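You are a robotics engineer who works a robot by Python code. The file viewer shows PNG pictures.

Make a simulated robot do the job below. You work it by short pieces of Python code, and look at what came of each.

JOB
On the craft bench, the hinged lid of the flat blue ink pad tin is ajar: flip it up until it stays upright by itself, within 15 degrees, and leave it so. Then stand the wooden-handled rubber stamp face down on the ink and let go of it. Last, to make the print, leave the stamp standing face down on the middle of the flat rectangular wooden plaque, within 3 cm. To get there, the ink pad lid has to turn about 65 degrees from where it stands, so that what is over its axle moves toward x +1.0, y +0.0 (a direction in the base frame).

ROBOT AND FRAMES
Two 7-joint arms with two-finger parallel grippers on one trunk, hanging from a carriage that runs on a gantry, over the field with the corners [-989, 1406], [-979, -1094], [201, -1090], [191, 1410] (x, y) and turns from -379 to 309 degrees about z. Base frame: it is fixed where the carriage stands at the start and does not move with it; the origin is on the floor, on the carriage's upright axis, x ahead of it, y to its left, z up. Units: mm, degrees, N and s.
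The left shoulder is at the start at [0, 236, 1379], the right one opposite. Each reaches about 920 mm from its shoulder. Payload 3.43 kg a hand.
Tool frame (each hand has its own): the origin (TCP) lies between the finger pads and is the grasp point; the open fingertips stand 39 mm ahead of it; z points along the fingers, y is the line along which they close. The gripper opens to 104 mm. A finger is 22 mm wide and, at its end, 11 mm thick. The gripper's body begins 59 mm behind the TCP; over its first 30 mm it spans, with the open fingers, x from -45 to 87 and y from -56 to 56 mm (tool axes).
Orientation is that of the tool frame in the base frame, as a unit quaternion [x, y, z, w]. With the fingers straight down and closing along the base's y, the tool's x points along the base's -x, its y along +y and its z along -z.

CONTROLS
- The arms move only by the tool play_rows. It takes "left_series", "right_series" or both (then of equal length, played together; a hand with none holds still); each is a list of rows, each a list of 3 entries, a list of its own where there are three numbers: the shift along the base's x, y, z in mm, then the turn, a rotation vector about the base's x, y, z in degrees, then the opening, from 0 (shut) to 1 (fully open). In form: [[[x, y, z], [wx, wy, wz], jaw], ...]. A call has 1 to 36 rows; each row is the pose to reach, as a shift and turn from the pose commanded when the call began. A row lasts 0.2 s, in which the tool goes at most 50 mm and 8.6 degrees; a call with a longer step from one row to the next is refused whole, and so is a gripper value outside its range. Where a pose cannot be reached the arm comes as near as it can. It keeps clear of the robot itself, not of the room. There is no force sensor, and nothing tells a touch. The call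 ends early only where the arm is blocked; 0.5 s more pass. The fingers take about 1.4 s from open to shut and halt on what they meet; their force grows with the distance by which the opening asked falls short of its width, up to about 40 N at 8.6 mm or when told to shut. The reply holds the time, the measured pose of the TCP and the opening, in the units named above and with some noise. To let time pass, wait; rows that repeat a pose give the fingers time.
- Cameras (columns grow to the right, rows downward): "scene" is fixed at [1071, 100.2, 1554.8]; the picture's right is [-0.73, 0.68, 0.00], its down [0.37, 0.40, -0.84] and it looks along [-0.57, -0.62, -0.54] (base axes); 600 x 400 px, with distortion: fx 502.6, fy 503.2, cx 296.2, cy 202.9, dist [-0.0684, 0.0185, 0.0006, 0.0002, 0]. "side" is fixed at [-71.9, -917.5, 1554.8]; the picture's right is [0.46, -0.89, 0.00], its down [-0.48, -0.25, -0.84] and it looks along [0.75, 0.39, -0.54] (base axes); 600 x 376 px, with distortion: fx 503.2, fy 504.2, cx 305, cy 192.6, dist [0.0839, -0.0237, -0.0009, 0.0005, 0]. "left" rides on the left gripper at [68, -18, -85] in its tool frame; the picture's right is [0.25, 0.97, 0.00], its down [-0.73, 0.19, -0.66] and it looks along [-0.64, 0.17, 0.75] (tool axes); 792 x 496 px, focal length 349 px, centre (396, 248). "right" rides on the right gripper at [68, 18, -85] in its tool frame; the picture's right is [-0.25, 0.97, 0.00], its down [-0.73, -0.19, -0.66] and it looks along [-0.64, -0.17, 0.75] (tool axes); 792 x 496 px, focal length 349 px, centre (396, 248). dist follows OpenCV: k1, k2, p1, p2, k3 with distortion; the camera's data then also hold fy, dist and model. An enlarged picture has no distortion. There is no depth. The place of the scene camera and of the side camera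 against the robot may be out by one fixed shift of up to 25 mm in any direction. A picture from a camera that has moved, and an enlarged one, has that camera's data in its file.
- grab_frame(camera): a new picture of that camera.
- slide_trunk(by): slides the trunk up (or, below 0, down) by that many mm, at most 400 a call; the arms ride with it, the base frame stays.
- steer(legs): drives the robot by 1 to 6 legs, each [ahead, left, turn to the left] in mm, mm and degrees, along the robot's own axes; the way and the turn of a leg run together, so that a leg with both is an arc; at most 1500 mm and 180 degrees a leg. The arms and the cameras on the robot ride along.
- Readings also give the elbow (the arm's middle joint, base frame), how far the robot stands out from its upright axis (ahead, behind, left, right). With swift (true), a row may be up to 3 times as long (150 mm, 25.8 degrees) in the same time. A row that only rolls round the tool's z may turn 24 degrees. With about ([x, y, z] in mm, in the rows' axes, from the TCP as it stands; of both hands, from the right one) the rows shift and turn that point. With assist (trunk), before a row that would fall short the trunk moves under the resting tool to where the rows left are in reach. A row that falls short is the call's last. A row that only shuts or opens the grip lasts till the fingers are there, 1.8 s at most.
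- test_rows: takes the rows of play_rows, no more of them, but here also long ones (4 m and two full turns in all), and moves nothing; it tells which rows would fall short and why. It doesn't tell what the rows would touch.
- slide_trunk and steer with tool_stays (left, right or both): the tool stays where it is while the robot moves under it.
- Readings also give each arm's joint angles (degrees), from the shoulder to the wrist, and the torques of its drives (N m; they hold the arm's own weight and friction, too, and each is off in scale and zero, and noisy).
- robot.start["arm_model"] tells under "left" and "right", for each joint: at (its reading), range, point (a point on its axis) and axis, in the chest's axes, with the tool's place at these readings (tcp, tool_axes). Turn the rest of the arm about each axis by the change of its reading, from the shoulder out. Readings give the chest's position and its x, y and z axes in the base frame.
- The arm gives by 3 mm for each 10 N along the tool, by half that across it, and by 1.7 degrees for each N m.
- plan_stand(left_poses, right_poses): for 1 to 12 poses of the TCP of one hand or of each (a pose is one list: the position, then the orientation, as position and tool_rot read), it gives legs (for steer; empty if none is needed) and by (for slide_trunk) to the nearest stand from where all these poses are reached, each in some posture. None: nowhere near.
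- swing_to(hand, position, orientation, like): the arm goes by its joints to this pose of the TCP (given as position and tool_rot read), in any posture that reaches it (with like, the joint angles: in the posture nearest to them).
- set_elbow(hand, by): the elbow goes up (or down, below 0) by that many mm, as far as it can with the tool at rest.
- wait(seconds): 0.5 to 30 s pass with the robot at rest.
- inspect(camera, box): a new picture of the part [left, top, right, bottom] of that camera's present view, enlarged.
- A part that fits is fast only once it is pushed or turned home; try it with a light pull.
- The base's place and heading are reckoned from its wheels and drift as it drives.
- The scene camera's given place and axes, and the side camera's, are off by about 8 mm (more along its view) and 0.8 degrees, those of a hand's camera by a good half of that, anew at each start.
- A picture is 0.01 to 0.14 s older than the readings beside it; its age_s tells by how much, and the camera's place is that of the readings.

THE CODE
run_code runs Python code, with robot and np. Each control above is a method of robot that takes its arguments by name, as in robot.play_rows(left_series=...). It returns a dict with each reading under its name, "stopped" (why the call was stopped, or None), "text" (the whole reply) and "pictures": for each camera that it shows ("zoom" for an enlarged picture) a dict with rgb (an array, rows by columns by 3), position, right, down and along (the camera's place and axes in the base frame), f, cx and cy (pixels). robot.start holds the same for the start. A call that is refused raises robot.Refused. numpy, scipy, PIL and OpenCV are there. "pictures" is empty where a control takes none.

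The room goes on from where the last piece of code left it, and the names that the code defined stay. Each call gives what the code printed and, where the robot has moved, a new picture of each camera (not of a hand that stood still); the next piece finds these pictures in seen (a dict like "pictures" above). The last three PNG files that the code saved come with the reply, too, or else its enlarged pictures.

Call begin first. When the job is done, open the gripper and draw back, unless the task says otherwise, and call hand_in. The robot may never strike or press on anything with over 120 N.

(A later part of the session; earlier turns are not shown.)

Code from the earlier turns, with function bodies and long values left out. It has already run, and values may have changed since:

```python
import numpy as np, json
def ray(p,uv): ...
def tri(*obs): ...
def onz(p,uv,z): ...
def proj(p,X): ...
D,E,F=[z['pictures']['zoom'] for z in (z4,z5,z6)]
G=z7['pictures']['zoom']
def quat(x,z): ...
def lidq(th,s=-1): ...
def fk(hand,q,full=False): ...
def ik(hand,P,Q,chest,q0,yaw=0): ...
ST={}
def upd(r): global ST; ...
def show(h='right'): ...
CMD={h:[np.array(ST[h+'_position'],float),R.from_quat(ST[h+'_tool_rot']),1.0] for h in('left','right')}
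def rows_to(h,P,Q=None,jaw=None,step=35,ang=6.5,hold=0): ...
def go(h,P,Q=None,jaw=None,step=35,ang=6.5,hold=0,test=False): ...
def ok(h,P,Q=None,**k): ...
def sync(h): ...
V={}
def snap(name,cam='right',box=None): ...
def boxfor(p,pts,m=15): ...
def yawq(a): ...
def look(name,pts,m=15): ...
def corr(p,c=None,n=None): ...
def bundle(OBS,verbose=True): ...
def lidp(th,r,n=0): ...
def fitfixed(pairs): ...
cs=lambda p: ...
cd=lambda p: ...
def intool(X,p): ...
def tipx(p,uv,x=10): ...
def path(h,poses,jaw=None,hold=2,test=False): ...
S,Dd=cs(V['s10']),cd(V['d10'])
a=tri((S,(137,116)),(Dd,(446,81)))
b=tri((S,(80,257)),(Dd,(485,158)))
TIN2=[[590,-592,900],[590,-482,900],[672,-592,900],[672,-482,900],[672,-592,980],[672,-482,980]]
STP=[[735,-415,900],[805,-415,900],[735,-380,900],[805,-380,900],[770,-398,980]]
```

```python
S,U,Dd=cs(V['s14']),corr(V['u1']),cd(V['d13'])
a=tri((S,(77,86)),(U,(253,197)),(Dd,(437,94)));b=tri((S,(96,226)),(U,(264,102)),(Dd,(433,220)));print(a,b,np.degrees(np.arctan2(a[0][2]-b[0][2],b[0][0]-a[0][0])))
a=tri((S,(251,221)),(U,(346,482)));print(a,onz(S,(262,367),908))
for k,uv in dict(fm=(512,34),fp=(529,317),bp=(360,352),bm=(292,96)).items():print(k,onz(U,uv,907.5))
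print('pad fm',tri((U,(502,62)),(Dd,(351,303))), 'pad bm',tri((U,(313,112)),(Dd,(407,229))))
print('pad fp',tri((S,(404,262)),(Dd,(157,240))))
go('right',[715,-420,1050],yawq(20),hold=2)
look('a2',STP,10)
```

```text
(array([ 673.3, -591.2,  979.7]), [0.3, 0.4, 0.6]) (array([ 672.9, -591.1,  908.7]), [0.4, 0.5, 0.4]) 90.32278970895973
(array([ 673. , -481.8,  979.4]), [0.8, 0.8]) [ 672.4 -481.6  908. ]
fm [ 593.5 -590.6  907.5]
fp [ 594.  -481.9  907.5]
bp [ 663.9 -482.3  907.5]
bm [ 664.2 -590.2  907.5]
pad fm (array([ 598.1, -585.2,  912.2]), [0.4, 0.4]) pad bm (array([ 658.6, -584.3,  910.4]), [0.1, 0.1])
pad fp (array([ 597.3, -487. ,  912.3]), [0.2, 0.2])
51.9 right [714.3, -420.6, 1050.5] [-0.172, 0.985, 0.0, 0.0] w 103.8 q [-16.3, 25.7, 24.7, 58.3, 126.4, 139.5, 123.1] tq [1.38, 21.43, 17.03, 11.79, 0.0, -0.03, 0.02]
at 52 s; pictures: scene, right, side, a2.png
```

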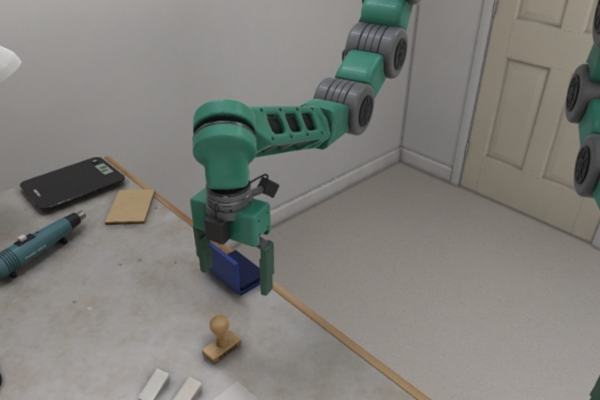

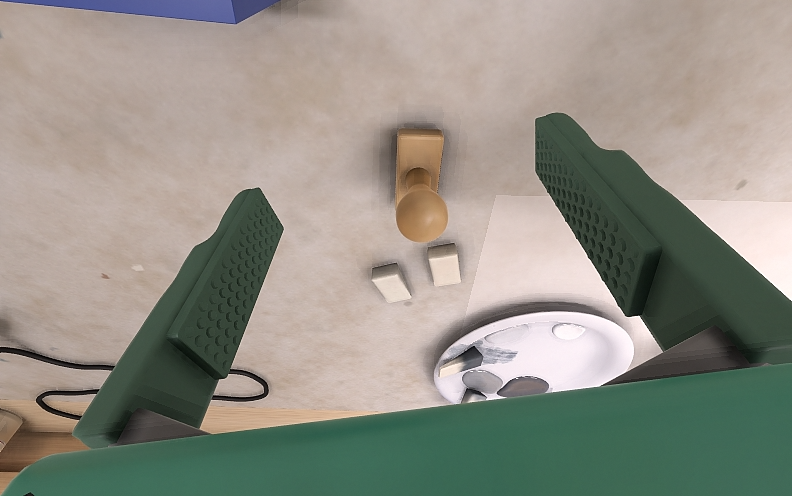

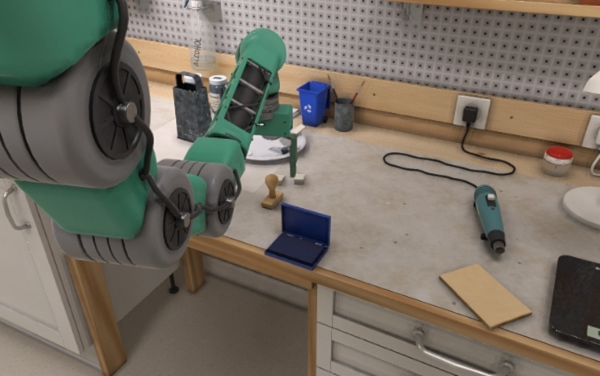

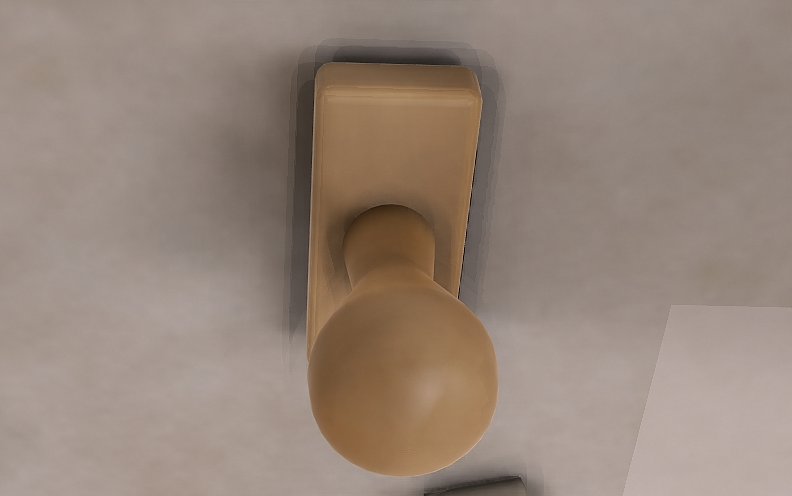

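```python
A1,A2=corr(V['a1']),corr(V['a2'])
K,e=tri((A1,(442,373)),(A2,(402,381)));print(K,e,tri((A1,(442,373)),(A2,(402,381)),(cs(D),(250,119)),(cd(E),(247,128))))
print('dia',207*((K-A1['position'])@A1['along'])/A1['f'],190*((K-A2['position'])@A2['along'])/A2['f'])
print('neck base',tri((A1,(422,218)),(A2,(389,247))),tri((cs(D),(261,216)),(cd(E),(251,229))))
c=[onz(A1,uv,917) for uv in [(229,198),(581,93),(611,234),(282,323)]];print(c,np.mean(c,0))
print(np.degrees(np.arctan2(*(c[0]-c[1])[1::-1])),np.degrees(np.arctan2(*(c[3]-c[2])[1::-1])))
c=[onz(A2,uv,917) for uv in [(314,100),(307,350),(482,100),(460,295)]];print(c)
print(np.degrees(np.arctan2(*(c[1]-c[0])[1::-1])),np.degrees(np.arctan2(*(c[3]-c[2])[1::-1])))
print('plaque',[tri((cd(F),a),(cs(G),b)) for a,b in [((104,123),(356,291)),((254,74),(128,293)),((463,262),(210,113)),((302,325),(416,108))]])
```

```text
[ 766.7 -398.8  960.6] [0.3, 0.3] (array([ 766.8, -398.9,  960.8]), [0.3, 0.3, 0.6, 0.4])
dia 31.751327732351186 31.4039444454899
neck base (array([ 767. , -398.7,  916.1]), [0.4, 0.4]) (array([ 767.8, -397.8,  916. ]), [0.1, 0.1])
[array([ 798. , -412.2,  917. ]), array([ 736.6, -416.3,  917. ]), array([ 735.3, -388. ,  917. ]), array([ 796. , -384.5,  917. ])] [ 766.475 -400.25   917.   ]
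3.820268303027802 3.3000564673399224
[array([ 739. , -415.5,  917. ]), array([ 791.9, -412.1,  917. ]), array([ 736.4, -386. ,  917. ]), array([ 776.3, -383.2,  917. ])]
3.6774682653396567 4.014175695411044
plaque [(array([ 683.4, -813.2,  906.2]), [0.6, 0.6]), (array([ 752. , -870.5,  907.6]), [0.0, 0.0]), (array([ 663.9, -977.8,  907.2]), [0.3, 0.3]), (array([ 594.3, -921.4,  906.7]), [0.4, 0.4])]
at 52 s; pictures: none, as the robot has not moved
```

```python
K=np.array([766.9,-398.8,960.5])
if ok('right',K+[0,0,80],yawq(93.7)):
    go('right',K+[0,0,80],yawq(93.7),jaw=0.55,hold=2)
    if ok('right',K):
        go('right',K,step=12,hold=2)
        p=snap('g1',box=[260,150,540,325]);print(proj(corr(p),K));s=snap('s15',cam='scene',box=[165,280,285,370])
```

```text
54.8 right [766.4, -399.5, 1041.9] [0.729, -0.685, 0.0, 0.0] w 57.6 q [-16.8, 41.3, 19.1, 38.9, 137.2, 123.5, 60.3] tq [0.85, 23.75, 17.65, 12.65, -0.23, 0.0, 0.11]
56.8 right [766.5, -399.6, 960.7] [0.728, -0.685, 0.0, 0.0] w 57.6 q [-16.8, 45.1, 9.0, 34.5, 145.7, 107.7, 68.9] tq [1.48, 23.7, 17.64, 12.37, -0.08, 0.05, 0.04]
[374.07104608 263.98195409]
at 57 s; pictures: scene, right, side, g1.png, s15.png
```

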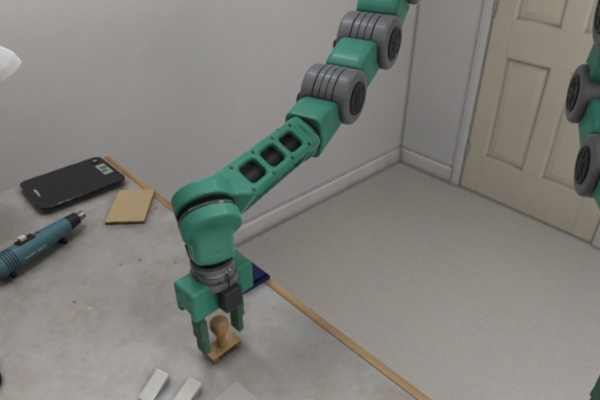

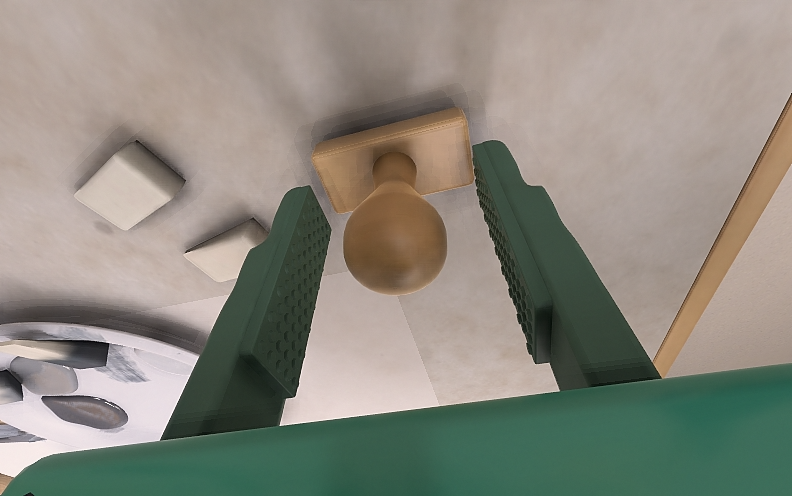

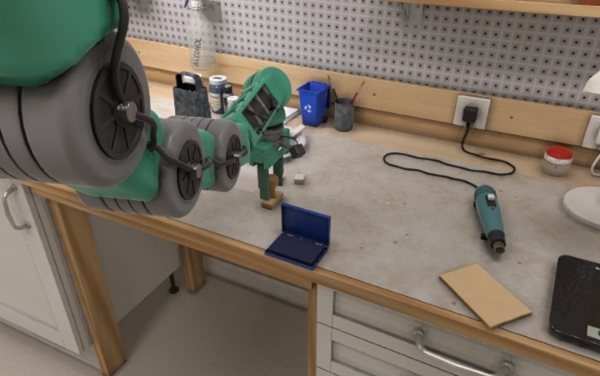

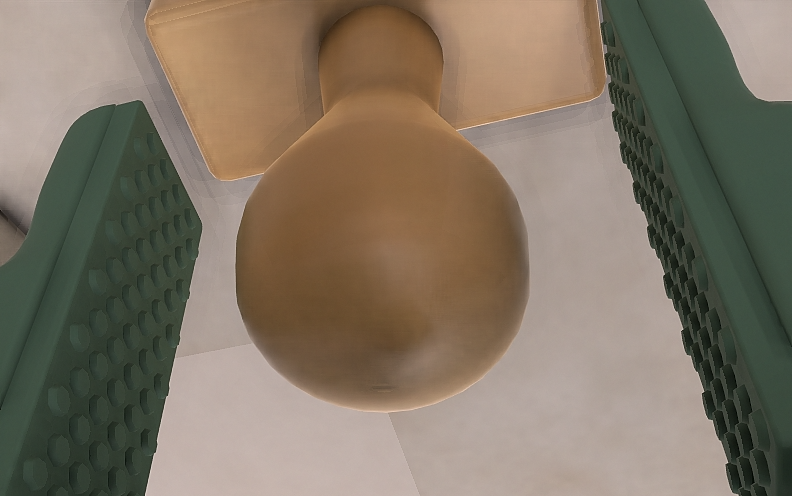

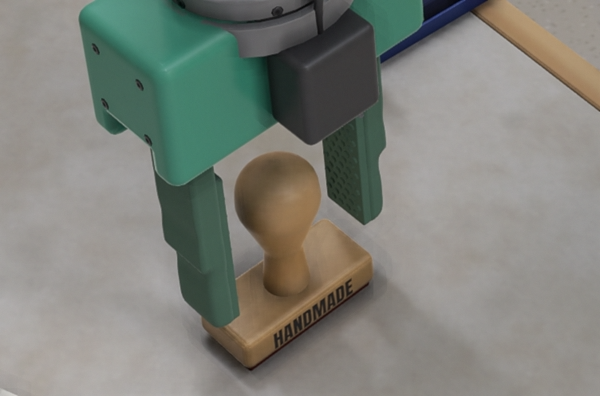

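```python
def grip(w_list):
    rows=[[[0,0,0],[0,0,0],float(w/104)] for w in w_list]
    upd(robot.play_rows(right_series=rows));CMD['right'][2]=rows[-1][2];show()
grip([40,34,28,22,22,22])
p=snap('g2',box=[260,90,540,300]);z_grip=ST['right_position'][2]
go('right',K+[0,0,30],step=8,hold=1)
p=snap('g3',box=[260,90,540,300]);s=snap('s16',cam='scene',box=[165,280,285,370])
```

```text
58.9 right [766.5, -399.7, 960.5] [0.728, -0.685, 0.0, 0.0] w 31.5 q [-16.8, 45.1, 9.0, 34.5, 145.7, 107.7, 68.9] tq [0.97, 24.55, 17.5, 12.34, -0.15, -0.06, 0.08]
60.3 right [766.3, -399.3, 992.6] [0.728, -0.685, 0.0, 0.0] w 31.5 q [-16.8, 42.9, 13.1, 37.2, 142.4, 114.2, 65.7] tq [1.09, 24.64, 17.7, 12.0, -0.12, -0.09, 0.09]
at 60 s; pictures: scene, right, side, g2.png, g3.png, s16.png
```

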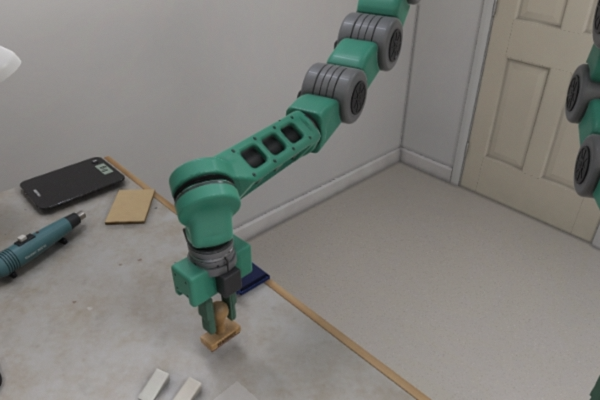

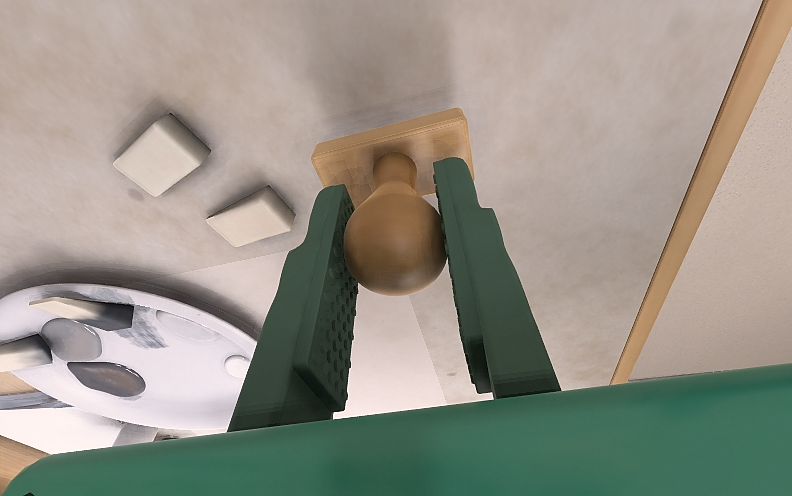

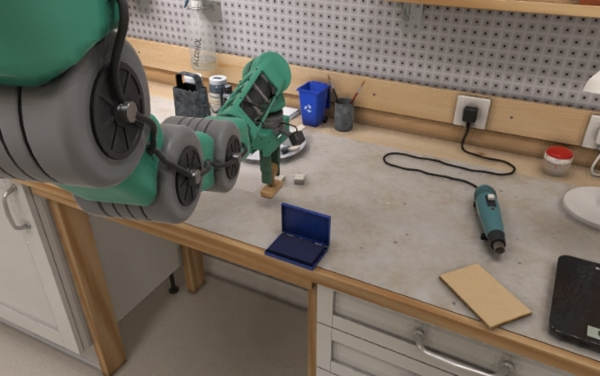

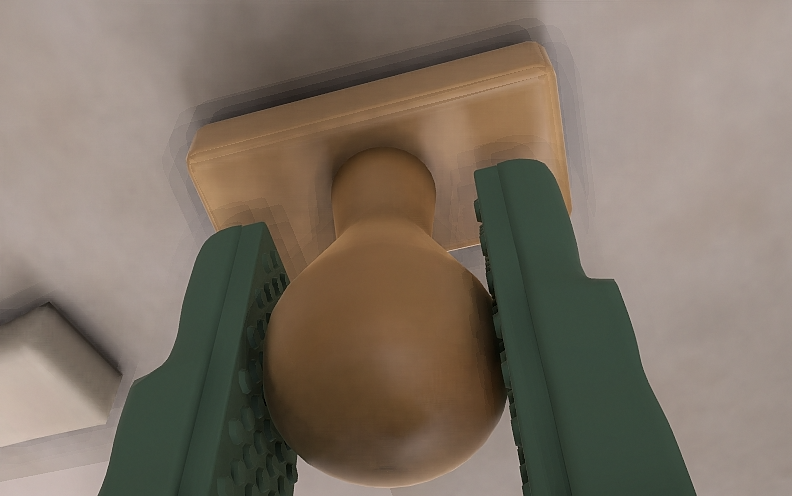

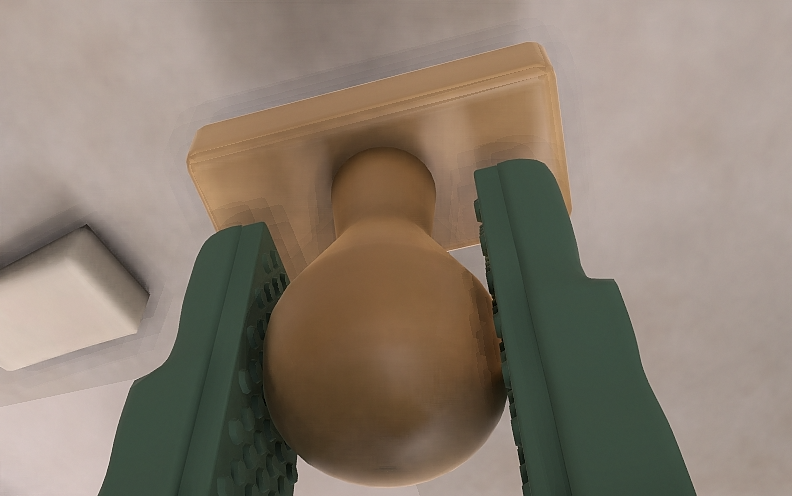

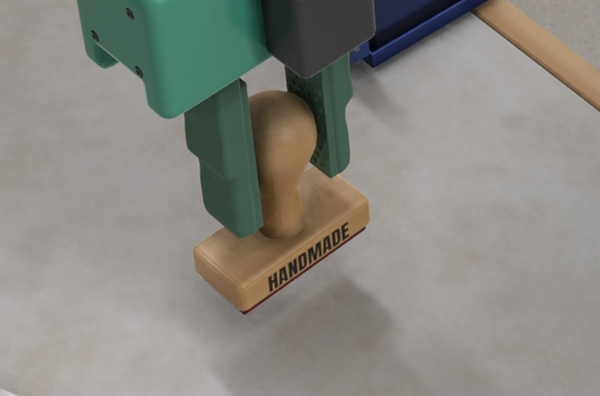

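```python
INK=np.array([629,-536.3,912.])
go('right',[K[0],K[1],1070],step=20)
if ok('right',[INK[0],INK[1],1070],yawq(0)):
    go('right',[INK[0],INK[1],1070],yawq(0),step=20,ang=5,hold=1)
    if ok('right',INK+[0,0,60.5+10]):
        go('right',INK+[0,0,60.5+10],step=12,hold=2)
        p=snap('g4',box=[230,20,590,290]);s=snap('s17',cam='scene',box=[185,210,305,300]);s=snap('d17',cam='side',box=[240,195,360,280])
```

```text
61.5 right [765.3, -399.1, 1069.6] [0.728, -0.685, 0.0, 0.0] w 31.5 q [-16.8, 41.0, 22.0, 39.7, 133.7, 129.0, 57.0] tq [0.74, 23.92, 18.28, 12.33, -0.17, -0.09, 0.13]
65.7 right [627.9, -536.7, 1071.5] [0.0, 1.0, 0.001, 0.001] w 31.5 q [-5.8, -0.9, 40.9, 78.5, 105.0, 164.8, 110.9] tq [1.42, 15.69, 15.8, 11.56, -0.07, -0.12, 0.09]
67.8 right [627.7, -535.1, 983.2] [0.0, 1.0, 0.001, 0.001] w 31.5 q [-5.9, 4.4, 19.4, 85.9, 125.2, 141.2, 131.1] tq [0.99, 14.85, 14.8, 12.22, -0.16, -0.02, 0.07]
at 68 s; pictures: scene, right, side, g4.png, s17.png, d17.png
```

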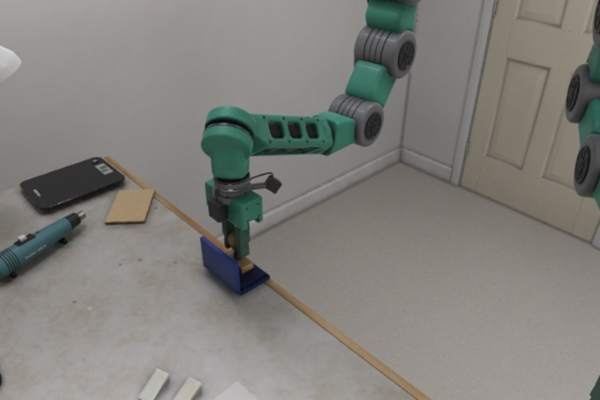

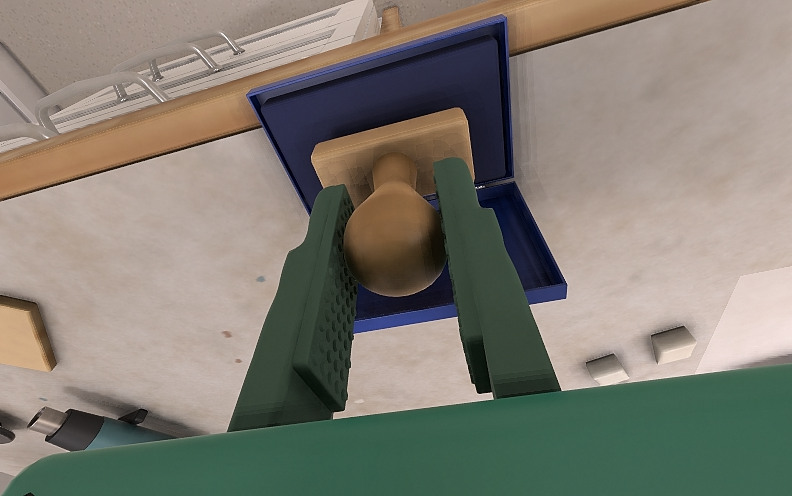

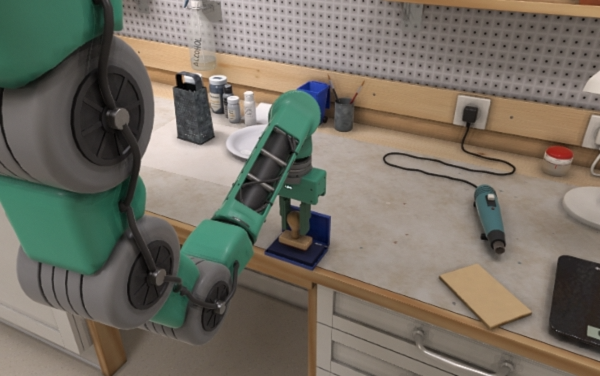

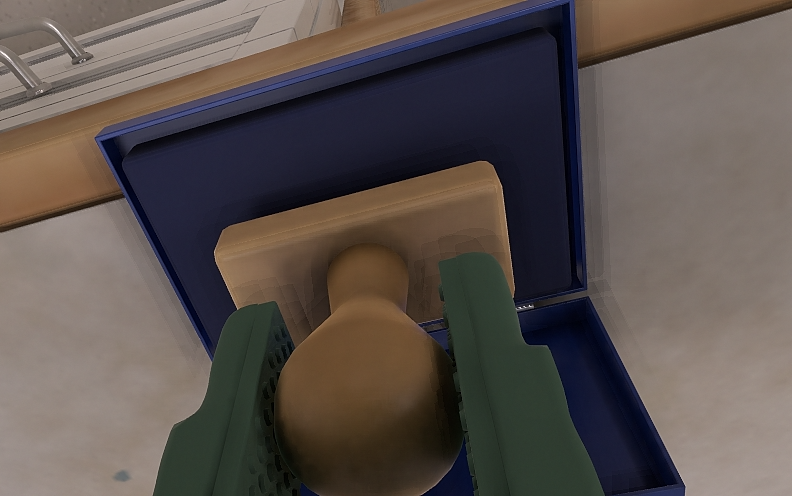

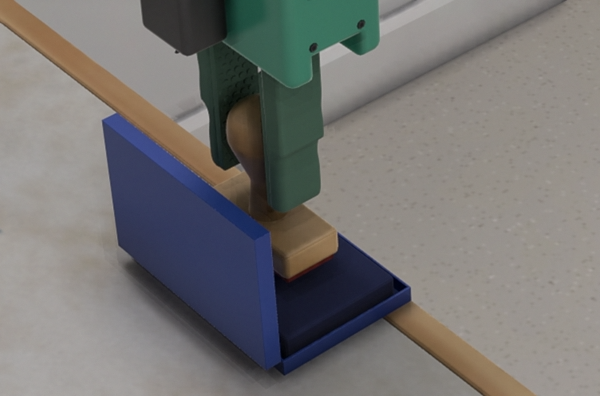

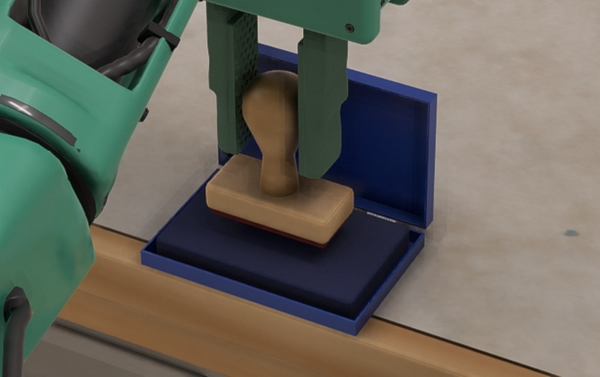

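```python
for dz in (4,2,0.5,-1,-2.2):
    go('right',INK+[0.5,-0.5,60.5+dz],step=3,hold=2)
p=snap('g5',box=[230,20,590,290]);s=snap('s18',cam='scene',box=[185,210,305,300]);s=snap('d18',cam='side',box=[240,195,360,280])
```

```text
68.9 right [629.8, -536.8, 976.7] [0.0, 1.0, 0.0, 0.0] w 31.5 q [-5.7, 4.7, 18.6, 85.6, 126.4, 139.5, 132.2] tq [0.99, 15.23, 14.77, 12.29, -0.13, -0.06, 0.13]
69.9 right [630.0, -536.6, 975.3] [-0.001, 1.0, 0.0, 0.0] w 31.5 q [-5.8, 4.7, 18.4, 85.6, 126.7, 139.1, 132.5] tq [1.68, 15.76, 14.5, 11.78, 0.02, -0.1, 0.04]
70.6 right [630.2, -536.8, 974.8] [-0.001, 1.0, 0.001, 0.0] w 31.5 q [-5.7, 4.7, 18.3, 85.6, 126.9, 139.0, 132.6] tq [1.03, 14.22, 13.77, 11.64, -0.08, -0.14, 0.12]
71.3 right [630.5, -536.8, 974.8] [-0.001, 1.0, 0.001, 0.001] w 31.5 q [-5.7, 4.8, 18.2, 85.5, 127.0, 138.9, 132.6] tq [0.99, 13.52, 12.72, 10.59, -0.15, -0.29, 0.12]
72.0 right [628.7, -536.7, 973.7] [-0.001, 1.0, 0.001, 0.002] w 31.5 q [-5.7, 4.7, 18.2, 85.7, 127.2, 138.6, 132.8] tq [1.44, 11.85, 10.92, 9.76, -0.08, -0.32, 0.16]
at 72 s; pictures: scene, right, side, g5.png, s18.png, d18.png
```

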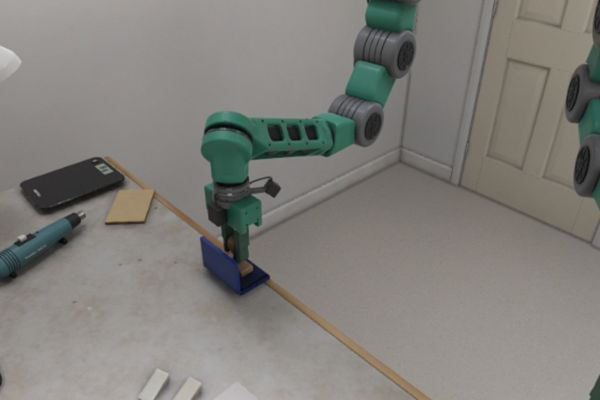

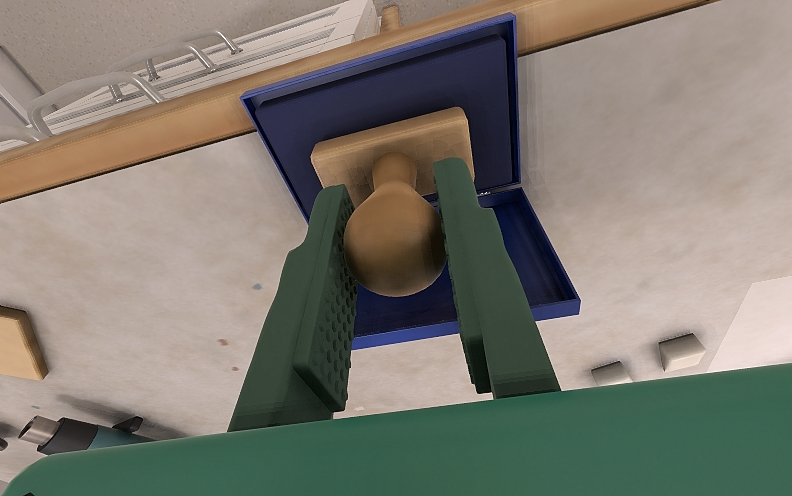

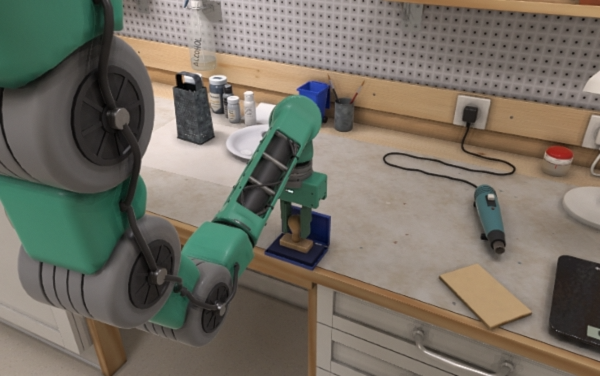

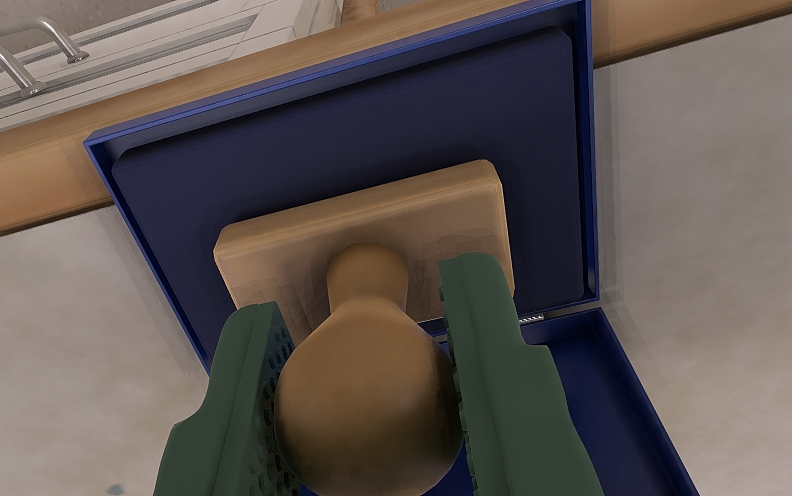

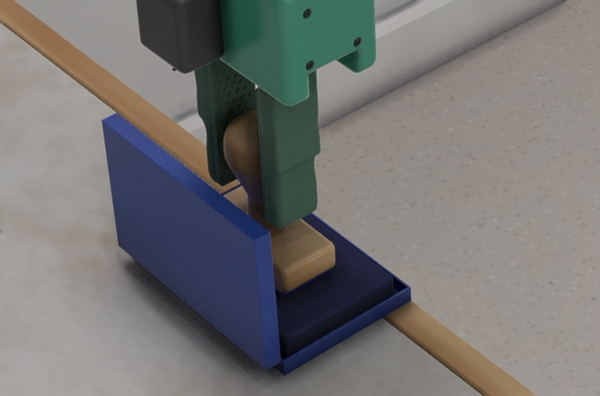

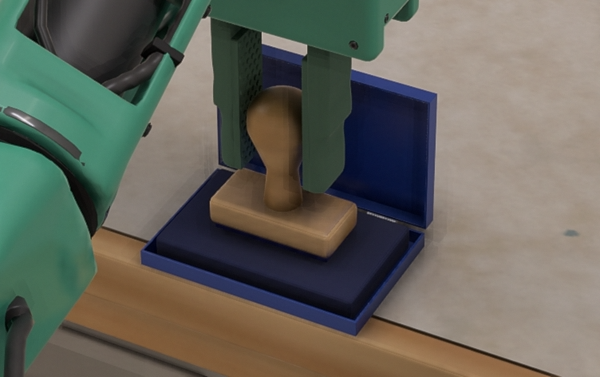

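```python
go('right',INK+[0.5,-0.5,60.5+1.2],step=2,hold=1)
grip([32,38,48,60,60,60])
go('right',INK+[0.5,-0.5,60.5+85],step=14,hold=1)
grip([104,104])
upd(robot.wait(seconds=3))
s=snap('s19',cam='scene',box=[185,210,305,300]);s=snap('d19',cam='side',box=[240,195,360,280])
look('g6',TIN2,10);
```

```text
72.8 right [628.1, -536.0, 974.7] [0.0, 1.0, 0.0, 0.001] w 31.5 q [-5.8, 4.6, 18.3, 85.7, 126.8, 139.0, 132.7] tq [0.58, 14.12, 13.91, 11.58, -0.09, 0.15, 0.01]
75.2 right [628.5, -536.5, 974.3] [-0.001, 1.0, 0.001, 0.001] w 60.0 q [-5.8, 4.7, 18.2, 85.6, 127.0, 138.8, 132.7] tq [1.37, 15.21, 14.43, 11.87, -0.08, -0.07, 0.09]
76.8 right [629.9, -535.9, 1059.2] [-0.001, 1.0, 0.001, 0.001] w 60.0 q [-5.8, 1.4, 34.7, 81.9, 107.2, 162.5, 113.0] tq [0.95, 14.72, 15.18, 11.17, -0.16, -0.01, 0.04]
78.2 right [629.6, -535.9, 1058.7] [-0.001, 1.0, 0.001, 0.001] w 103.9 q [-5.8, 1.3, 34.7, 81.9, 107.2, 162.4, 113.0] tq [1.01, 15.37, 15.49, 11.41, -0.1, -0.09, 0.1]
at 81 s; pictures: scene, right, side, s19.png, d19.png, g6.png
```

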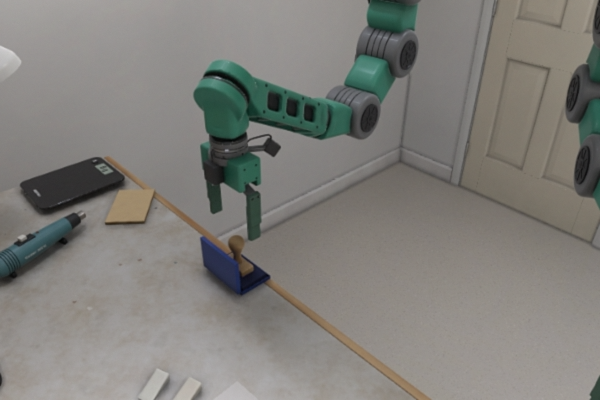

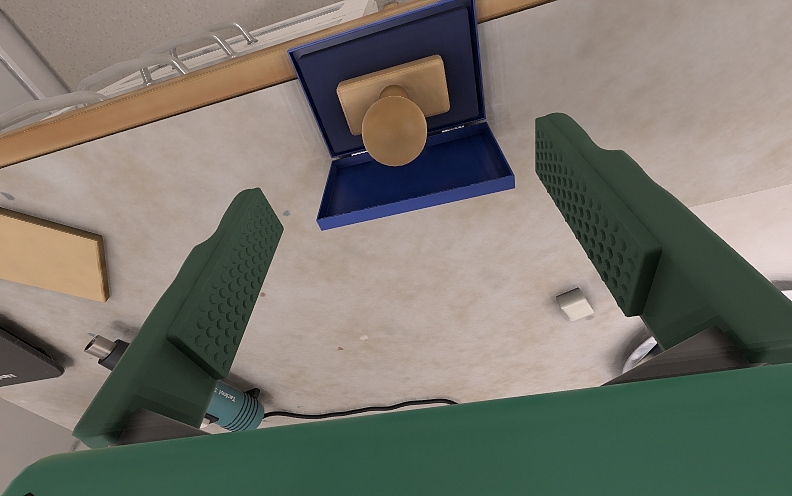

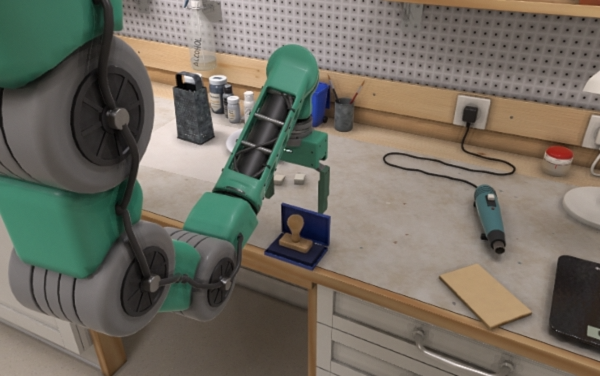

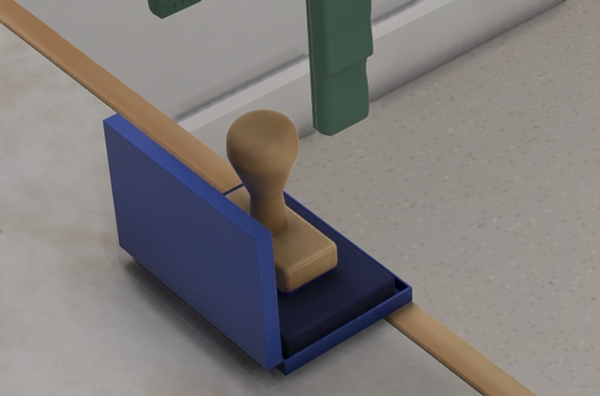

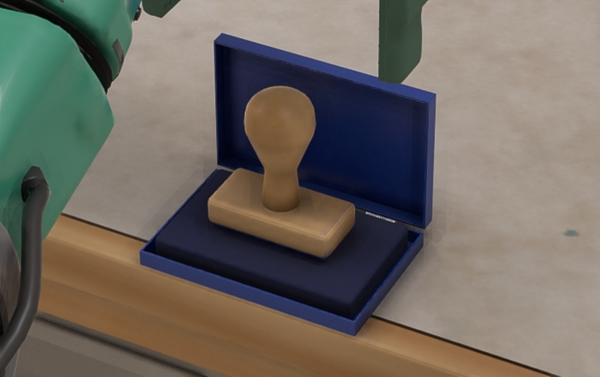

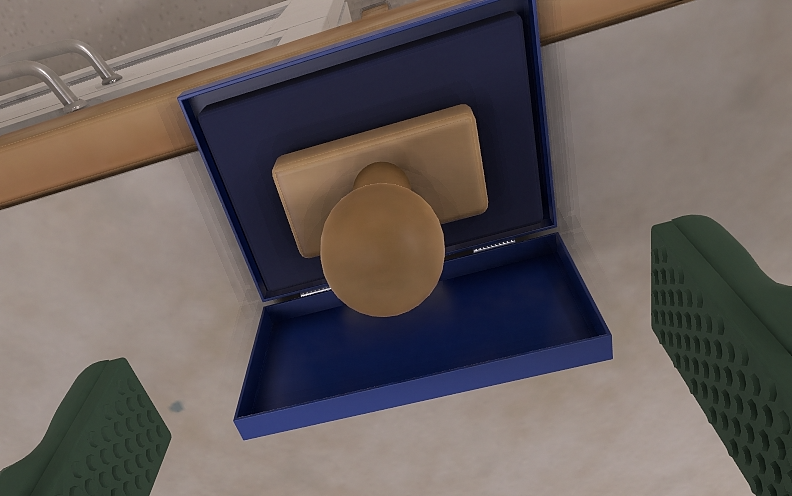

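```python
print('knob',tri((cs(V['s19']),(263,146)),(cd(V['d19']),(280,121)),(corr(V['g6']),(382,249))))
PLQ=[[683.4,-813.2,907],[752,-870.5,907],[663.9,-977.8,907],[594.3,-921.4,907]]
for n,P,Q in [('p1',[635,-875,1070],yawq(-39.5)),('p2',[640,-935,1070],yawq(50))]:
    if ok('right',P,Q):
        go('right',P,Q,hold=2);look(n,PLQ,12)
```

```text
knob (array([ 628.3, -535.4,  974.6]), [0.4, 0.6, 0.8])
83.9 right [634.6, -875.5, 1071.1] [0.34, 0.941, 0.001, 0.002] w 103.9 q [31.1, 24.4, 19.1, 71.3, 115.9, 152.9, 124.5] tq [0.9, 19.68, 15.52, 11.81, -0.03, -0.09, 0.12]
87.3 right [639.2, -934.5, 1069.6] [-0.424, 0.905, 0.002, 0.0] w 103.9 q [35.7, 29.5, 24.9, 54.8, 125.5, 141.1, 39.4] tq [0.79, 20.84, 17.22, 12.27, -0.2, -0.02, 0.12]
at 87 s; pictures: scene, right, side, p1.png, p2.png
```

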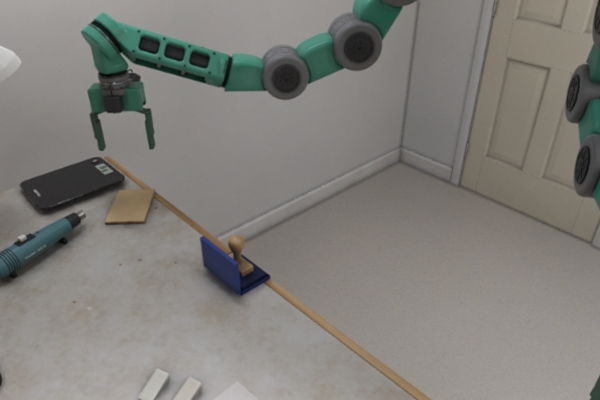

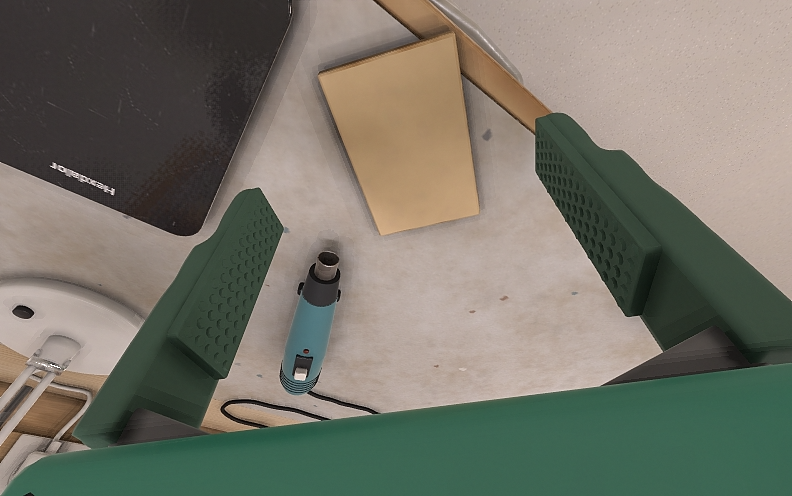

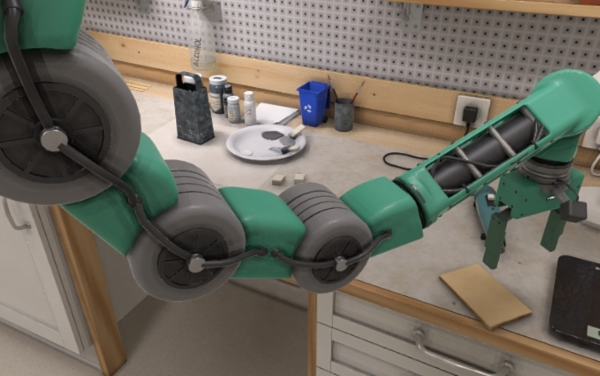

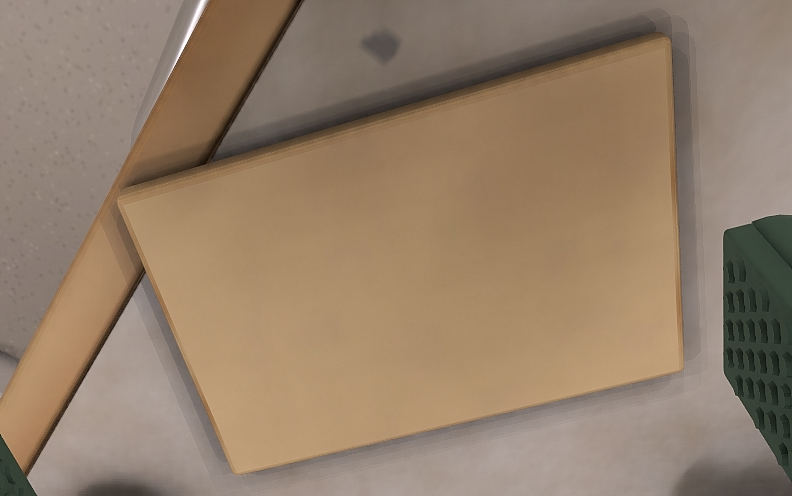

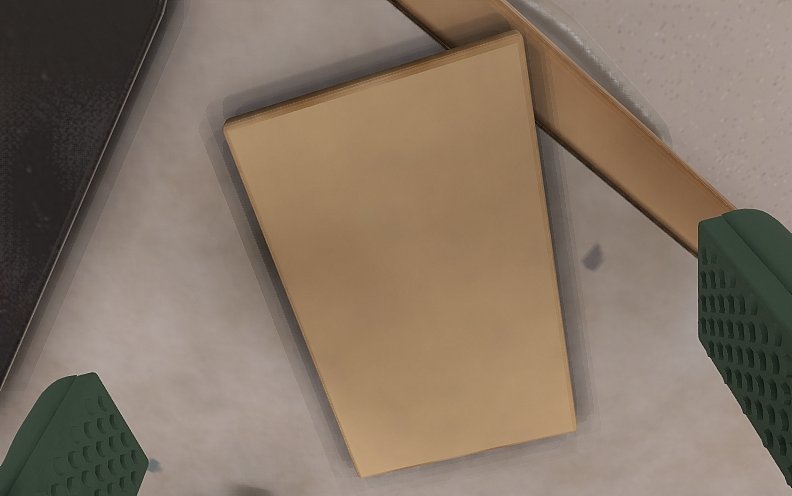

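```python
P1,P2=corr(V['p1']),corr(V['p2'])
cc=[tri((P1,a),(P2,b)) for a,b in [((671,39),(577,431)),((683,371),(362,478)),((235,475),(223,128)),((117,201),(523,36))]];print(cc)
cc=np.array([c[0] for c in cc]);PC=cc.mean(0);d=cc[0]-cc[3]+cc[1]-cc[2];PA=np.degrees(np.arctan2(d[1],d[0]));print(PC,PA)
K2=np.array([628.4,-535.8,974.3])
if ok('right',[K2[0],K2[1],1065],yawq(0)):
    go('right',[K2[0],K2[1],1065],yawq(0),jaw=0.55,hold=2)
    go('right',K2,step=12,hold=2)
    p=snap('g7',box=[260,90,540,300])
```

```text
[(array([ 682.7, -814. ,  911.2]), [0.7, 0.7]), (array([ 749.2, -869.5,  912.4]), [0.9, 0.9]), (array([ 663.5, -975.3,  911.7]), [0.5, 0.5]), (array([ 595.8, -919.9,  912.7]), [0.6, 0.6])]
[ 672.8   -894.675  912.   ] 50.80947810738485
90.5 right [628.2, -534.6, 1064.9] [0.003, 1.0, -0.001, -0.001] w 57.0 q [-6.0, 0.4, 38.2, 79.5, 104.7, 165.0, 111.2] tq [1.35, 15.67, 15.27, 11.08, -0.03, -0.06, 0.06]
92.6 right [627.3, -535.1, 974.5] [0.003, 1.0, -0.001, -0.001] w 57.0 q [-5.9, 5.6, 16.7, 86.3, 126.1, 139.9, 132.4] tq [1.25, 14.75, 14.14, 12.27, -0.06, -0.1, 0.13]
at 93 s; pictures: scene, right, side, g7.png
```

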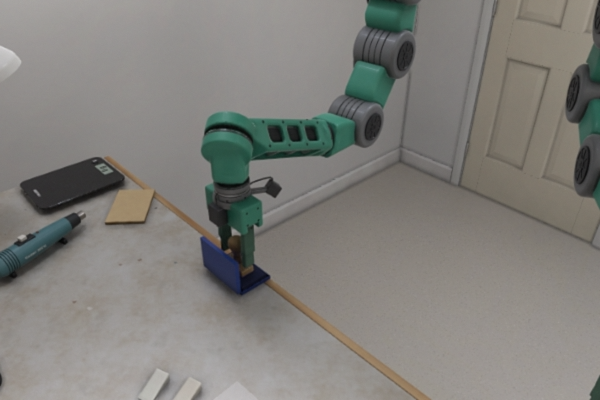

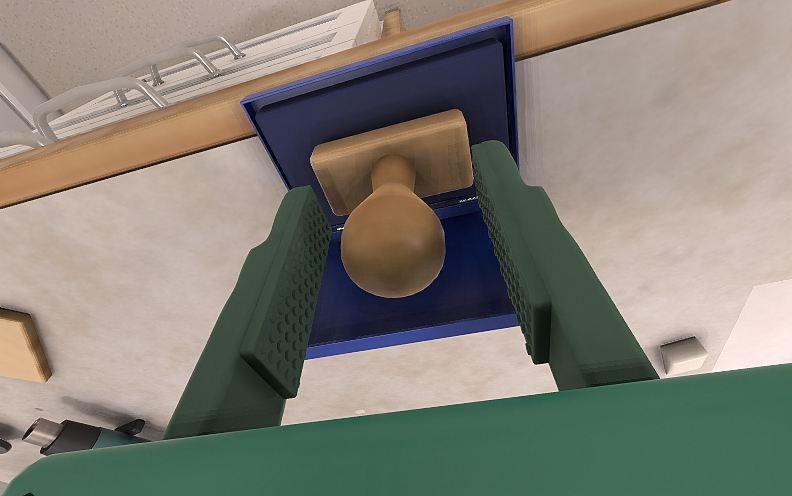

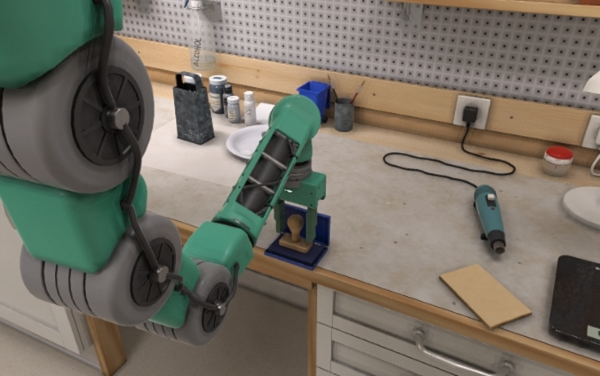

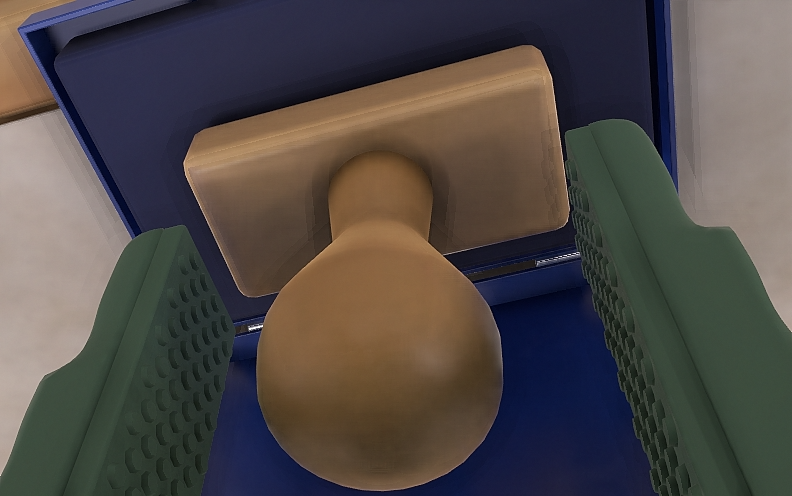

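```python
grip([40,34,28,22,22,22])
go('right',[K2[0],K2[1],1060],step=12,hold=1)
p=snap('g8',box=[260,90,540,300])
QP=yawq(50.7-90)
if abs(ST['right_gripper_width']-31.5)<2 and ok('right',[673,-895,1050],QP):
    go('right',[673,-895,1050],QP,step=22,hold=1)
    go('right',[673,-895,912+60.5+6],step=12,hold=2)
    s=snap('s20',cam='scene',box=[85,160,185,235]);s=snap('d20',cam='side',box=[420,235,560,340])
```

```text
95.0 right [628.3, -535.7, 973.7] [0.003, 1.0, -0.001, -0.001] w 31.7 q [-5.9, 5.6, 16.7, 86.3, 126.2, 139.8, 132.5] tq [1.19, 15.31, 14.45, 11.94, -0.1, -0.06, 0.06]
97.2 right [628.1, -536.6, 1060.8] [0.003, 1.0, -0.001, -0.001] w 31.7 q [-5.9, 1.4, 35.4, 81.3, 104.7, 165.0, 111.0] tq [1.51, 15.84, 15.53, 11.55, -0.1, -0.04, 0.1]
101.2 right [671.6, -894.8, 1051.3] [0.337, 0.942, 0.0, 0.001] w 31.7 q [30.8, 35.8, 9.7, 62.9, 127.0, 138.7, 135.6] tq [1.13, 22.73, 16.57, 12.31, -0.03, -0.16, 0.06]
103.0 right [671.9, -893.7, 979.2] [0.337, 0.942, 0.0, 0.001] w 31.7 q [30.7, 36.3, 3.4, 59.7, 137.2, 123.2, 145.9] tq [1.14, 22.04, 17.01, 12.81, -0.19, 0.02, 0.02]
at 103 s; pictures: scene, right, side, g8.png, s20.png, d20.png
```

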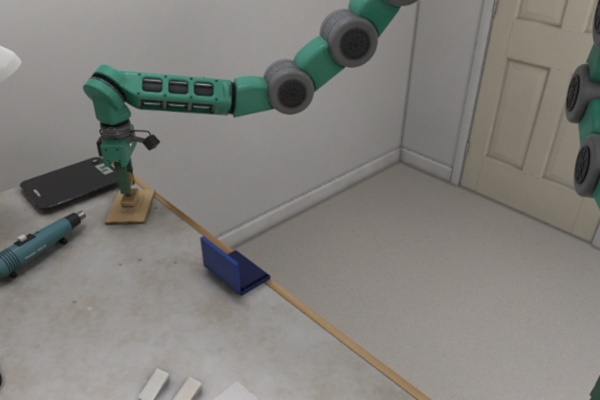

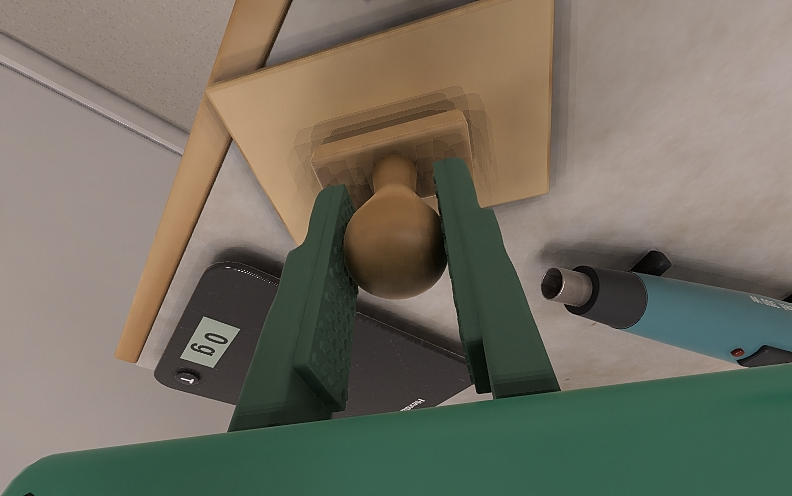

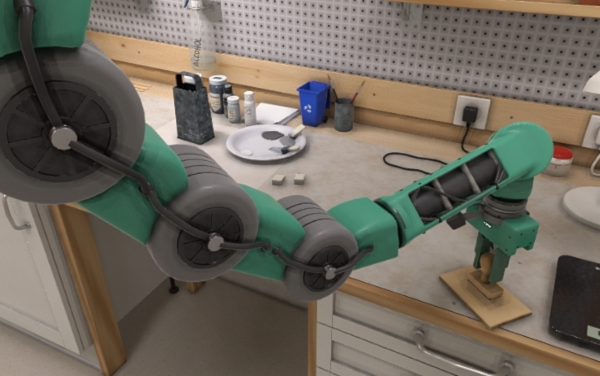

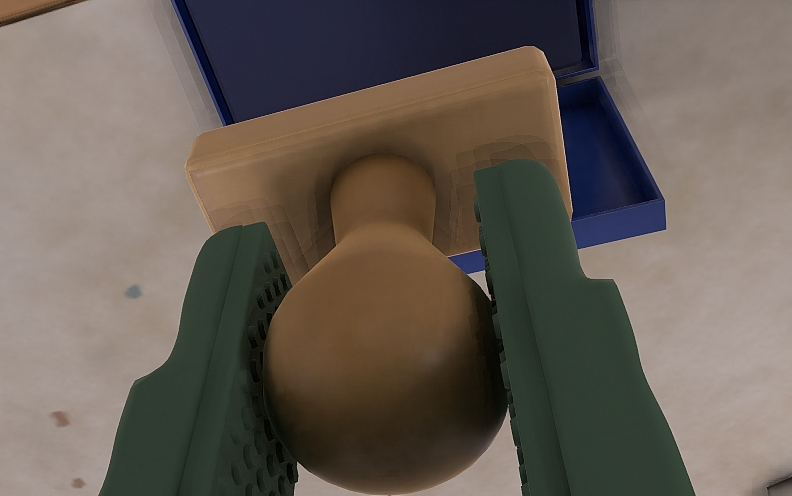

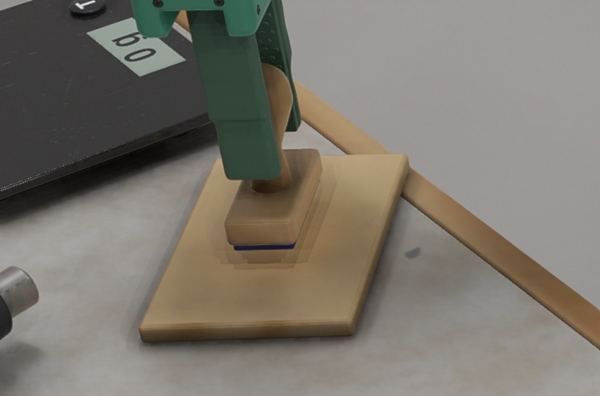

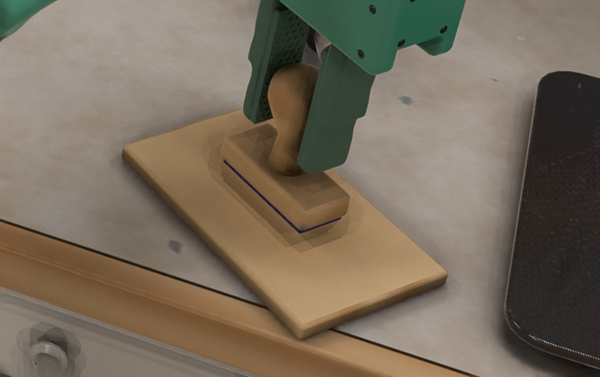

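```python
z=978.5;base=None
while z>962:
    z-=1.5
    go('right',[673,-895,z],step=3,hold=2)
    tq=np.array(ST['right_joint torques']);v=tq[1]+tq[2]+tq[3]
    if base is None: base=v
    print(z,round(v-base,2))
    if v-base<-7: break
z_press=z
s=snap('s21',cam='scene',box=[85,160,185,235]);s=snap('d21',cam='side',box=[420,235,560,340])
```

```text
103.7 right [671.7, -894.5, 976.8] [0.337, 0.942, 0.0, 0.001] w 31.7 q [30.7, 36.3, 3.3, 59.5, 137.4, 122.9, 146.1] tq [1.16, 22.47, 16.47, 12.43, -0.07, -0.09, 0.11]
977.0 0.0
104.4 right [671.8, -894.8, 975.9] [0.337, 0.942, 0.0, 0.001] w 31.7 q [30.8, 36.3, 3.2, 59.4, 137.6, 122.6, 146.2] tq [1.32, 22.11, 16.46, 12.53, -0.12, -0.05, 0.06]
975.5 -0.27
105.1 right [672.1, -896.0, 976.5] [0.337, 0.942, 0.0, 0.001] w 31.7 q [30.8, 36.3, 3.1, 59.4, 137.7, 122.4, 146.3] tq [1.3, 22.04, 16.6, 12.36, -0.1, -0.01, 0.08]
974.0 -0.37
106.0 right [671.4, -894.9, 973.1] [0.337, 0.942, 0.0, 0.001] w 31.7 q [30.8, 36.4, 3.0, 59.2, 137.9, 122.0, 146.5] tq [1.38, 22.03, 16.98, 12.67, -0.06, -0.01, 0.07]
972.5 0.31
106.6 right [671.9, -894.4, 971.6] [0.337, 0.942, 0.0, 0.001] w 31.7 q [30.8, 36.4, 2.9, 59.1, 138.1, 121.8, 146.7] tq [1.27, 22.14, 16.61, 12.48, -0.11, -0.06, 0.08]
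971.0 -0.14
107.3 right [672.1, -895.9, 970.7] [0.337, 0.942, 0.0, 0.001] w 31.7 q [30.8, 36.4, 2.7, 59.0, 138.3, 121.3, 147.0] tq [1.08, 21.88, 16.83, 12.31, -0.09, -0.03, 0.1]
969.5 -0.35
108.0 right [672.5, -895.3, 968.1] [0.337, 0.942, 0.0, 0.001] w 31.7 q [30.8, 36.5, 2.6, 58.9, 138.5, 121.1, 147.1] tq [1.09, 22.13, 16.76, 12.42, -0.1, -0.07, 0.09]
968.0 -0.06
108.7 right [672.7, -895.5, 967.9] [0.337, 0.942, 0.001, 0.002] w 31.7 q [30.8, 36.5, 2.6, 58.8, 138.6, 121.0, 147.1] tq [1.21, 20.55, 15.45, 11.91, -0.11, -0.17, 0.11]
966.5 -3.46
109.4 right [671.9, -896.7, 968.6] [0.336, 0.942, 0.002, 0.003] w 31.7 q [30.9, 36.6, 2.5, 58.7, 139.0, 120.7, 147.2] tq [0.88, 19.17, 14.1, 10.67, -0.15, -0.37, 0.19]
965.0 -7.43
at 109 s; pictures: scene, right, side, s21.png, d21.png
```

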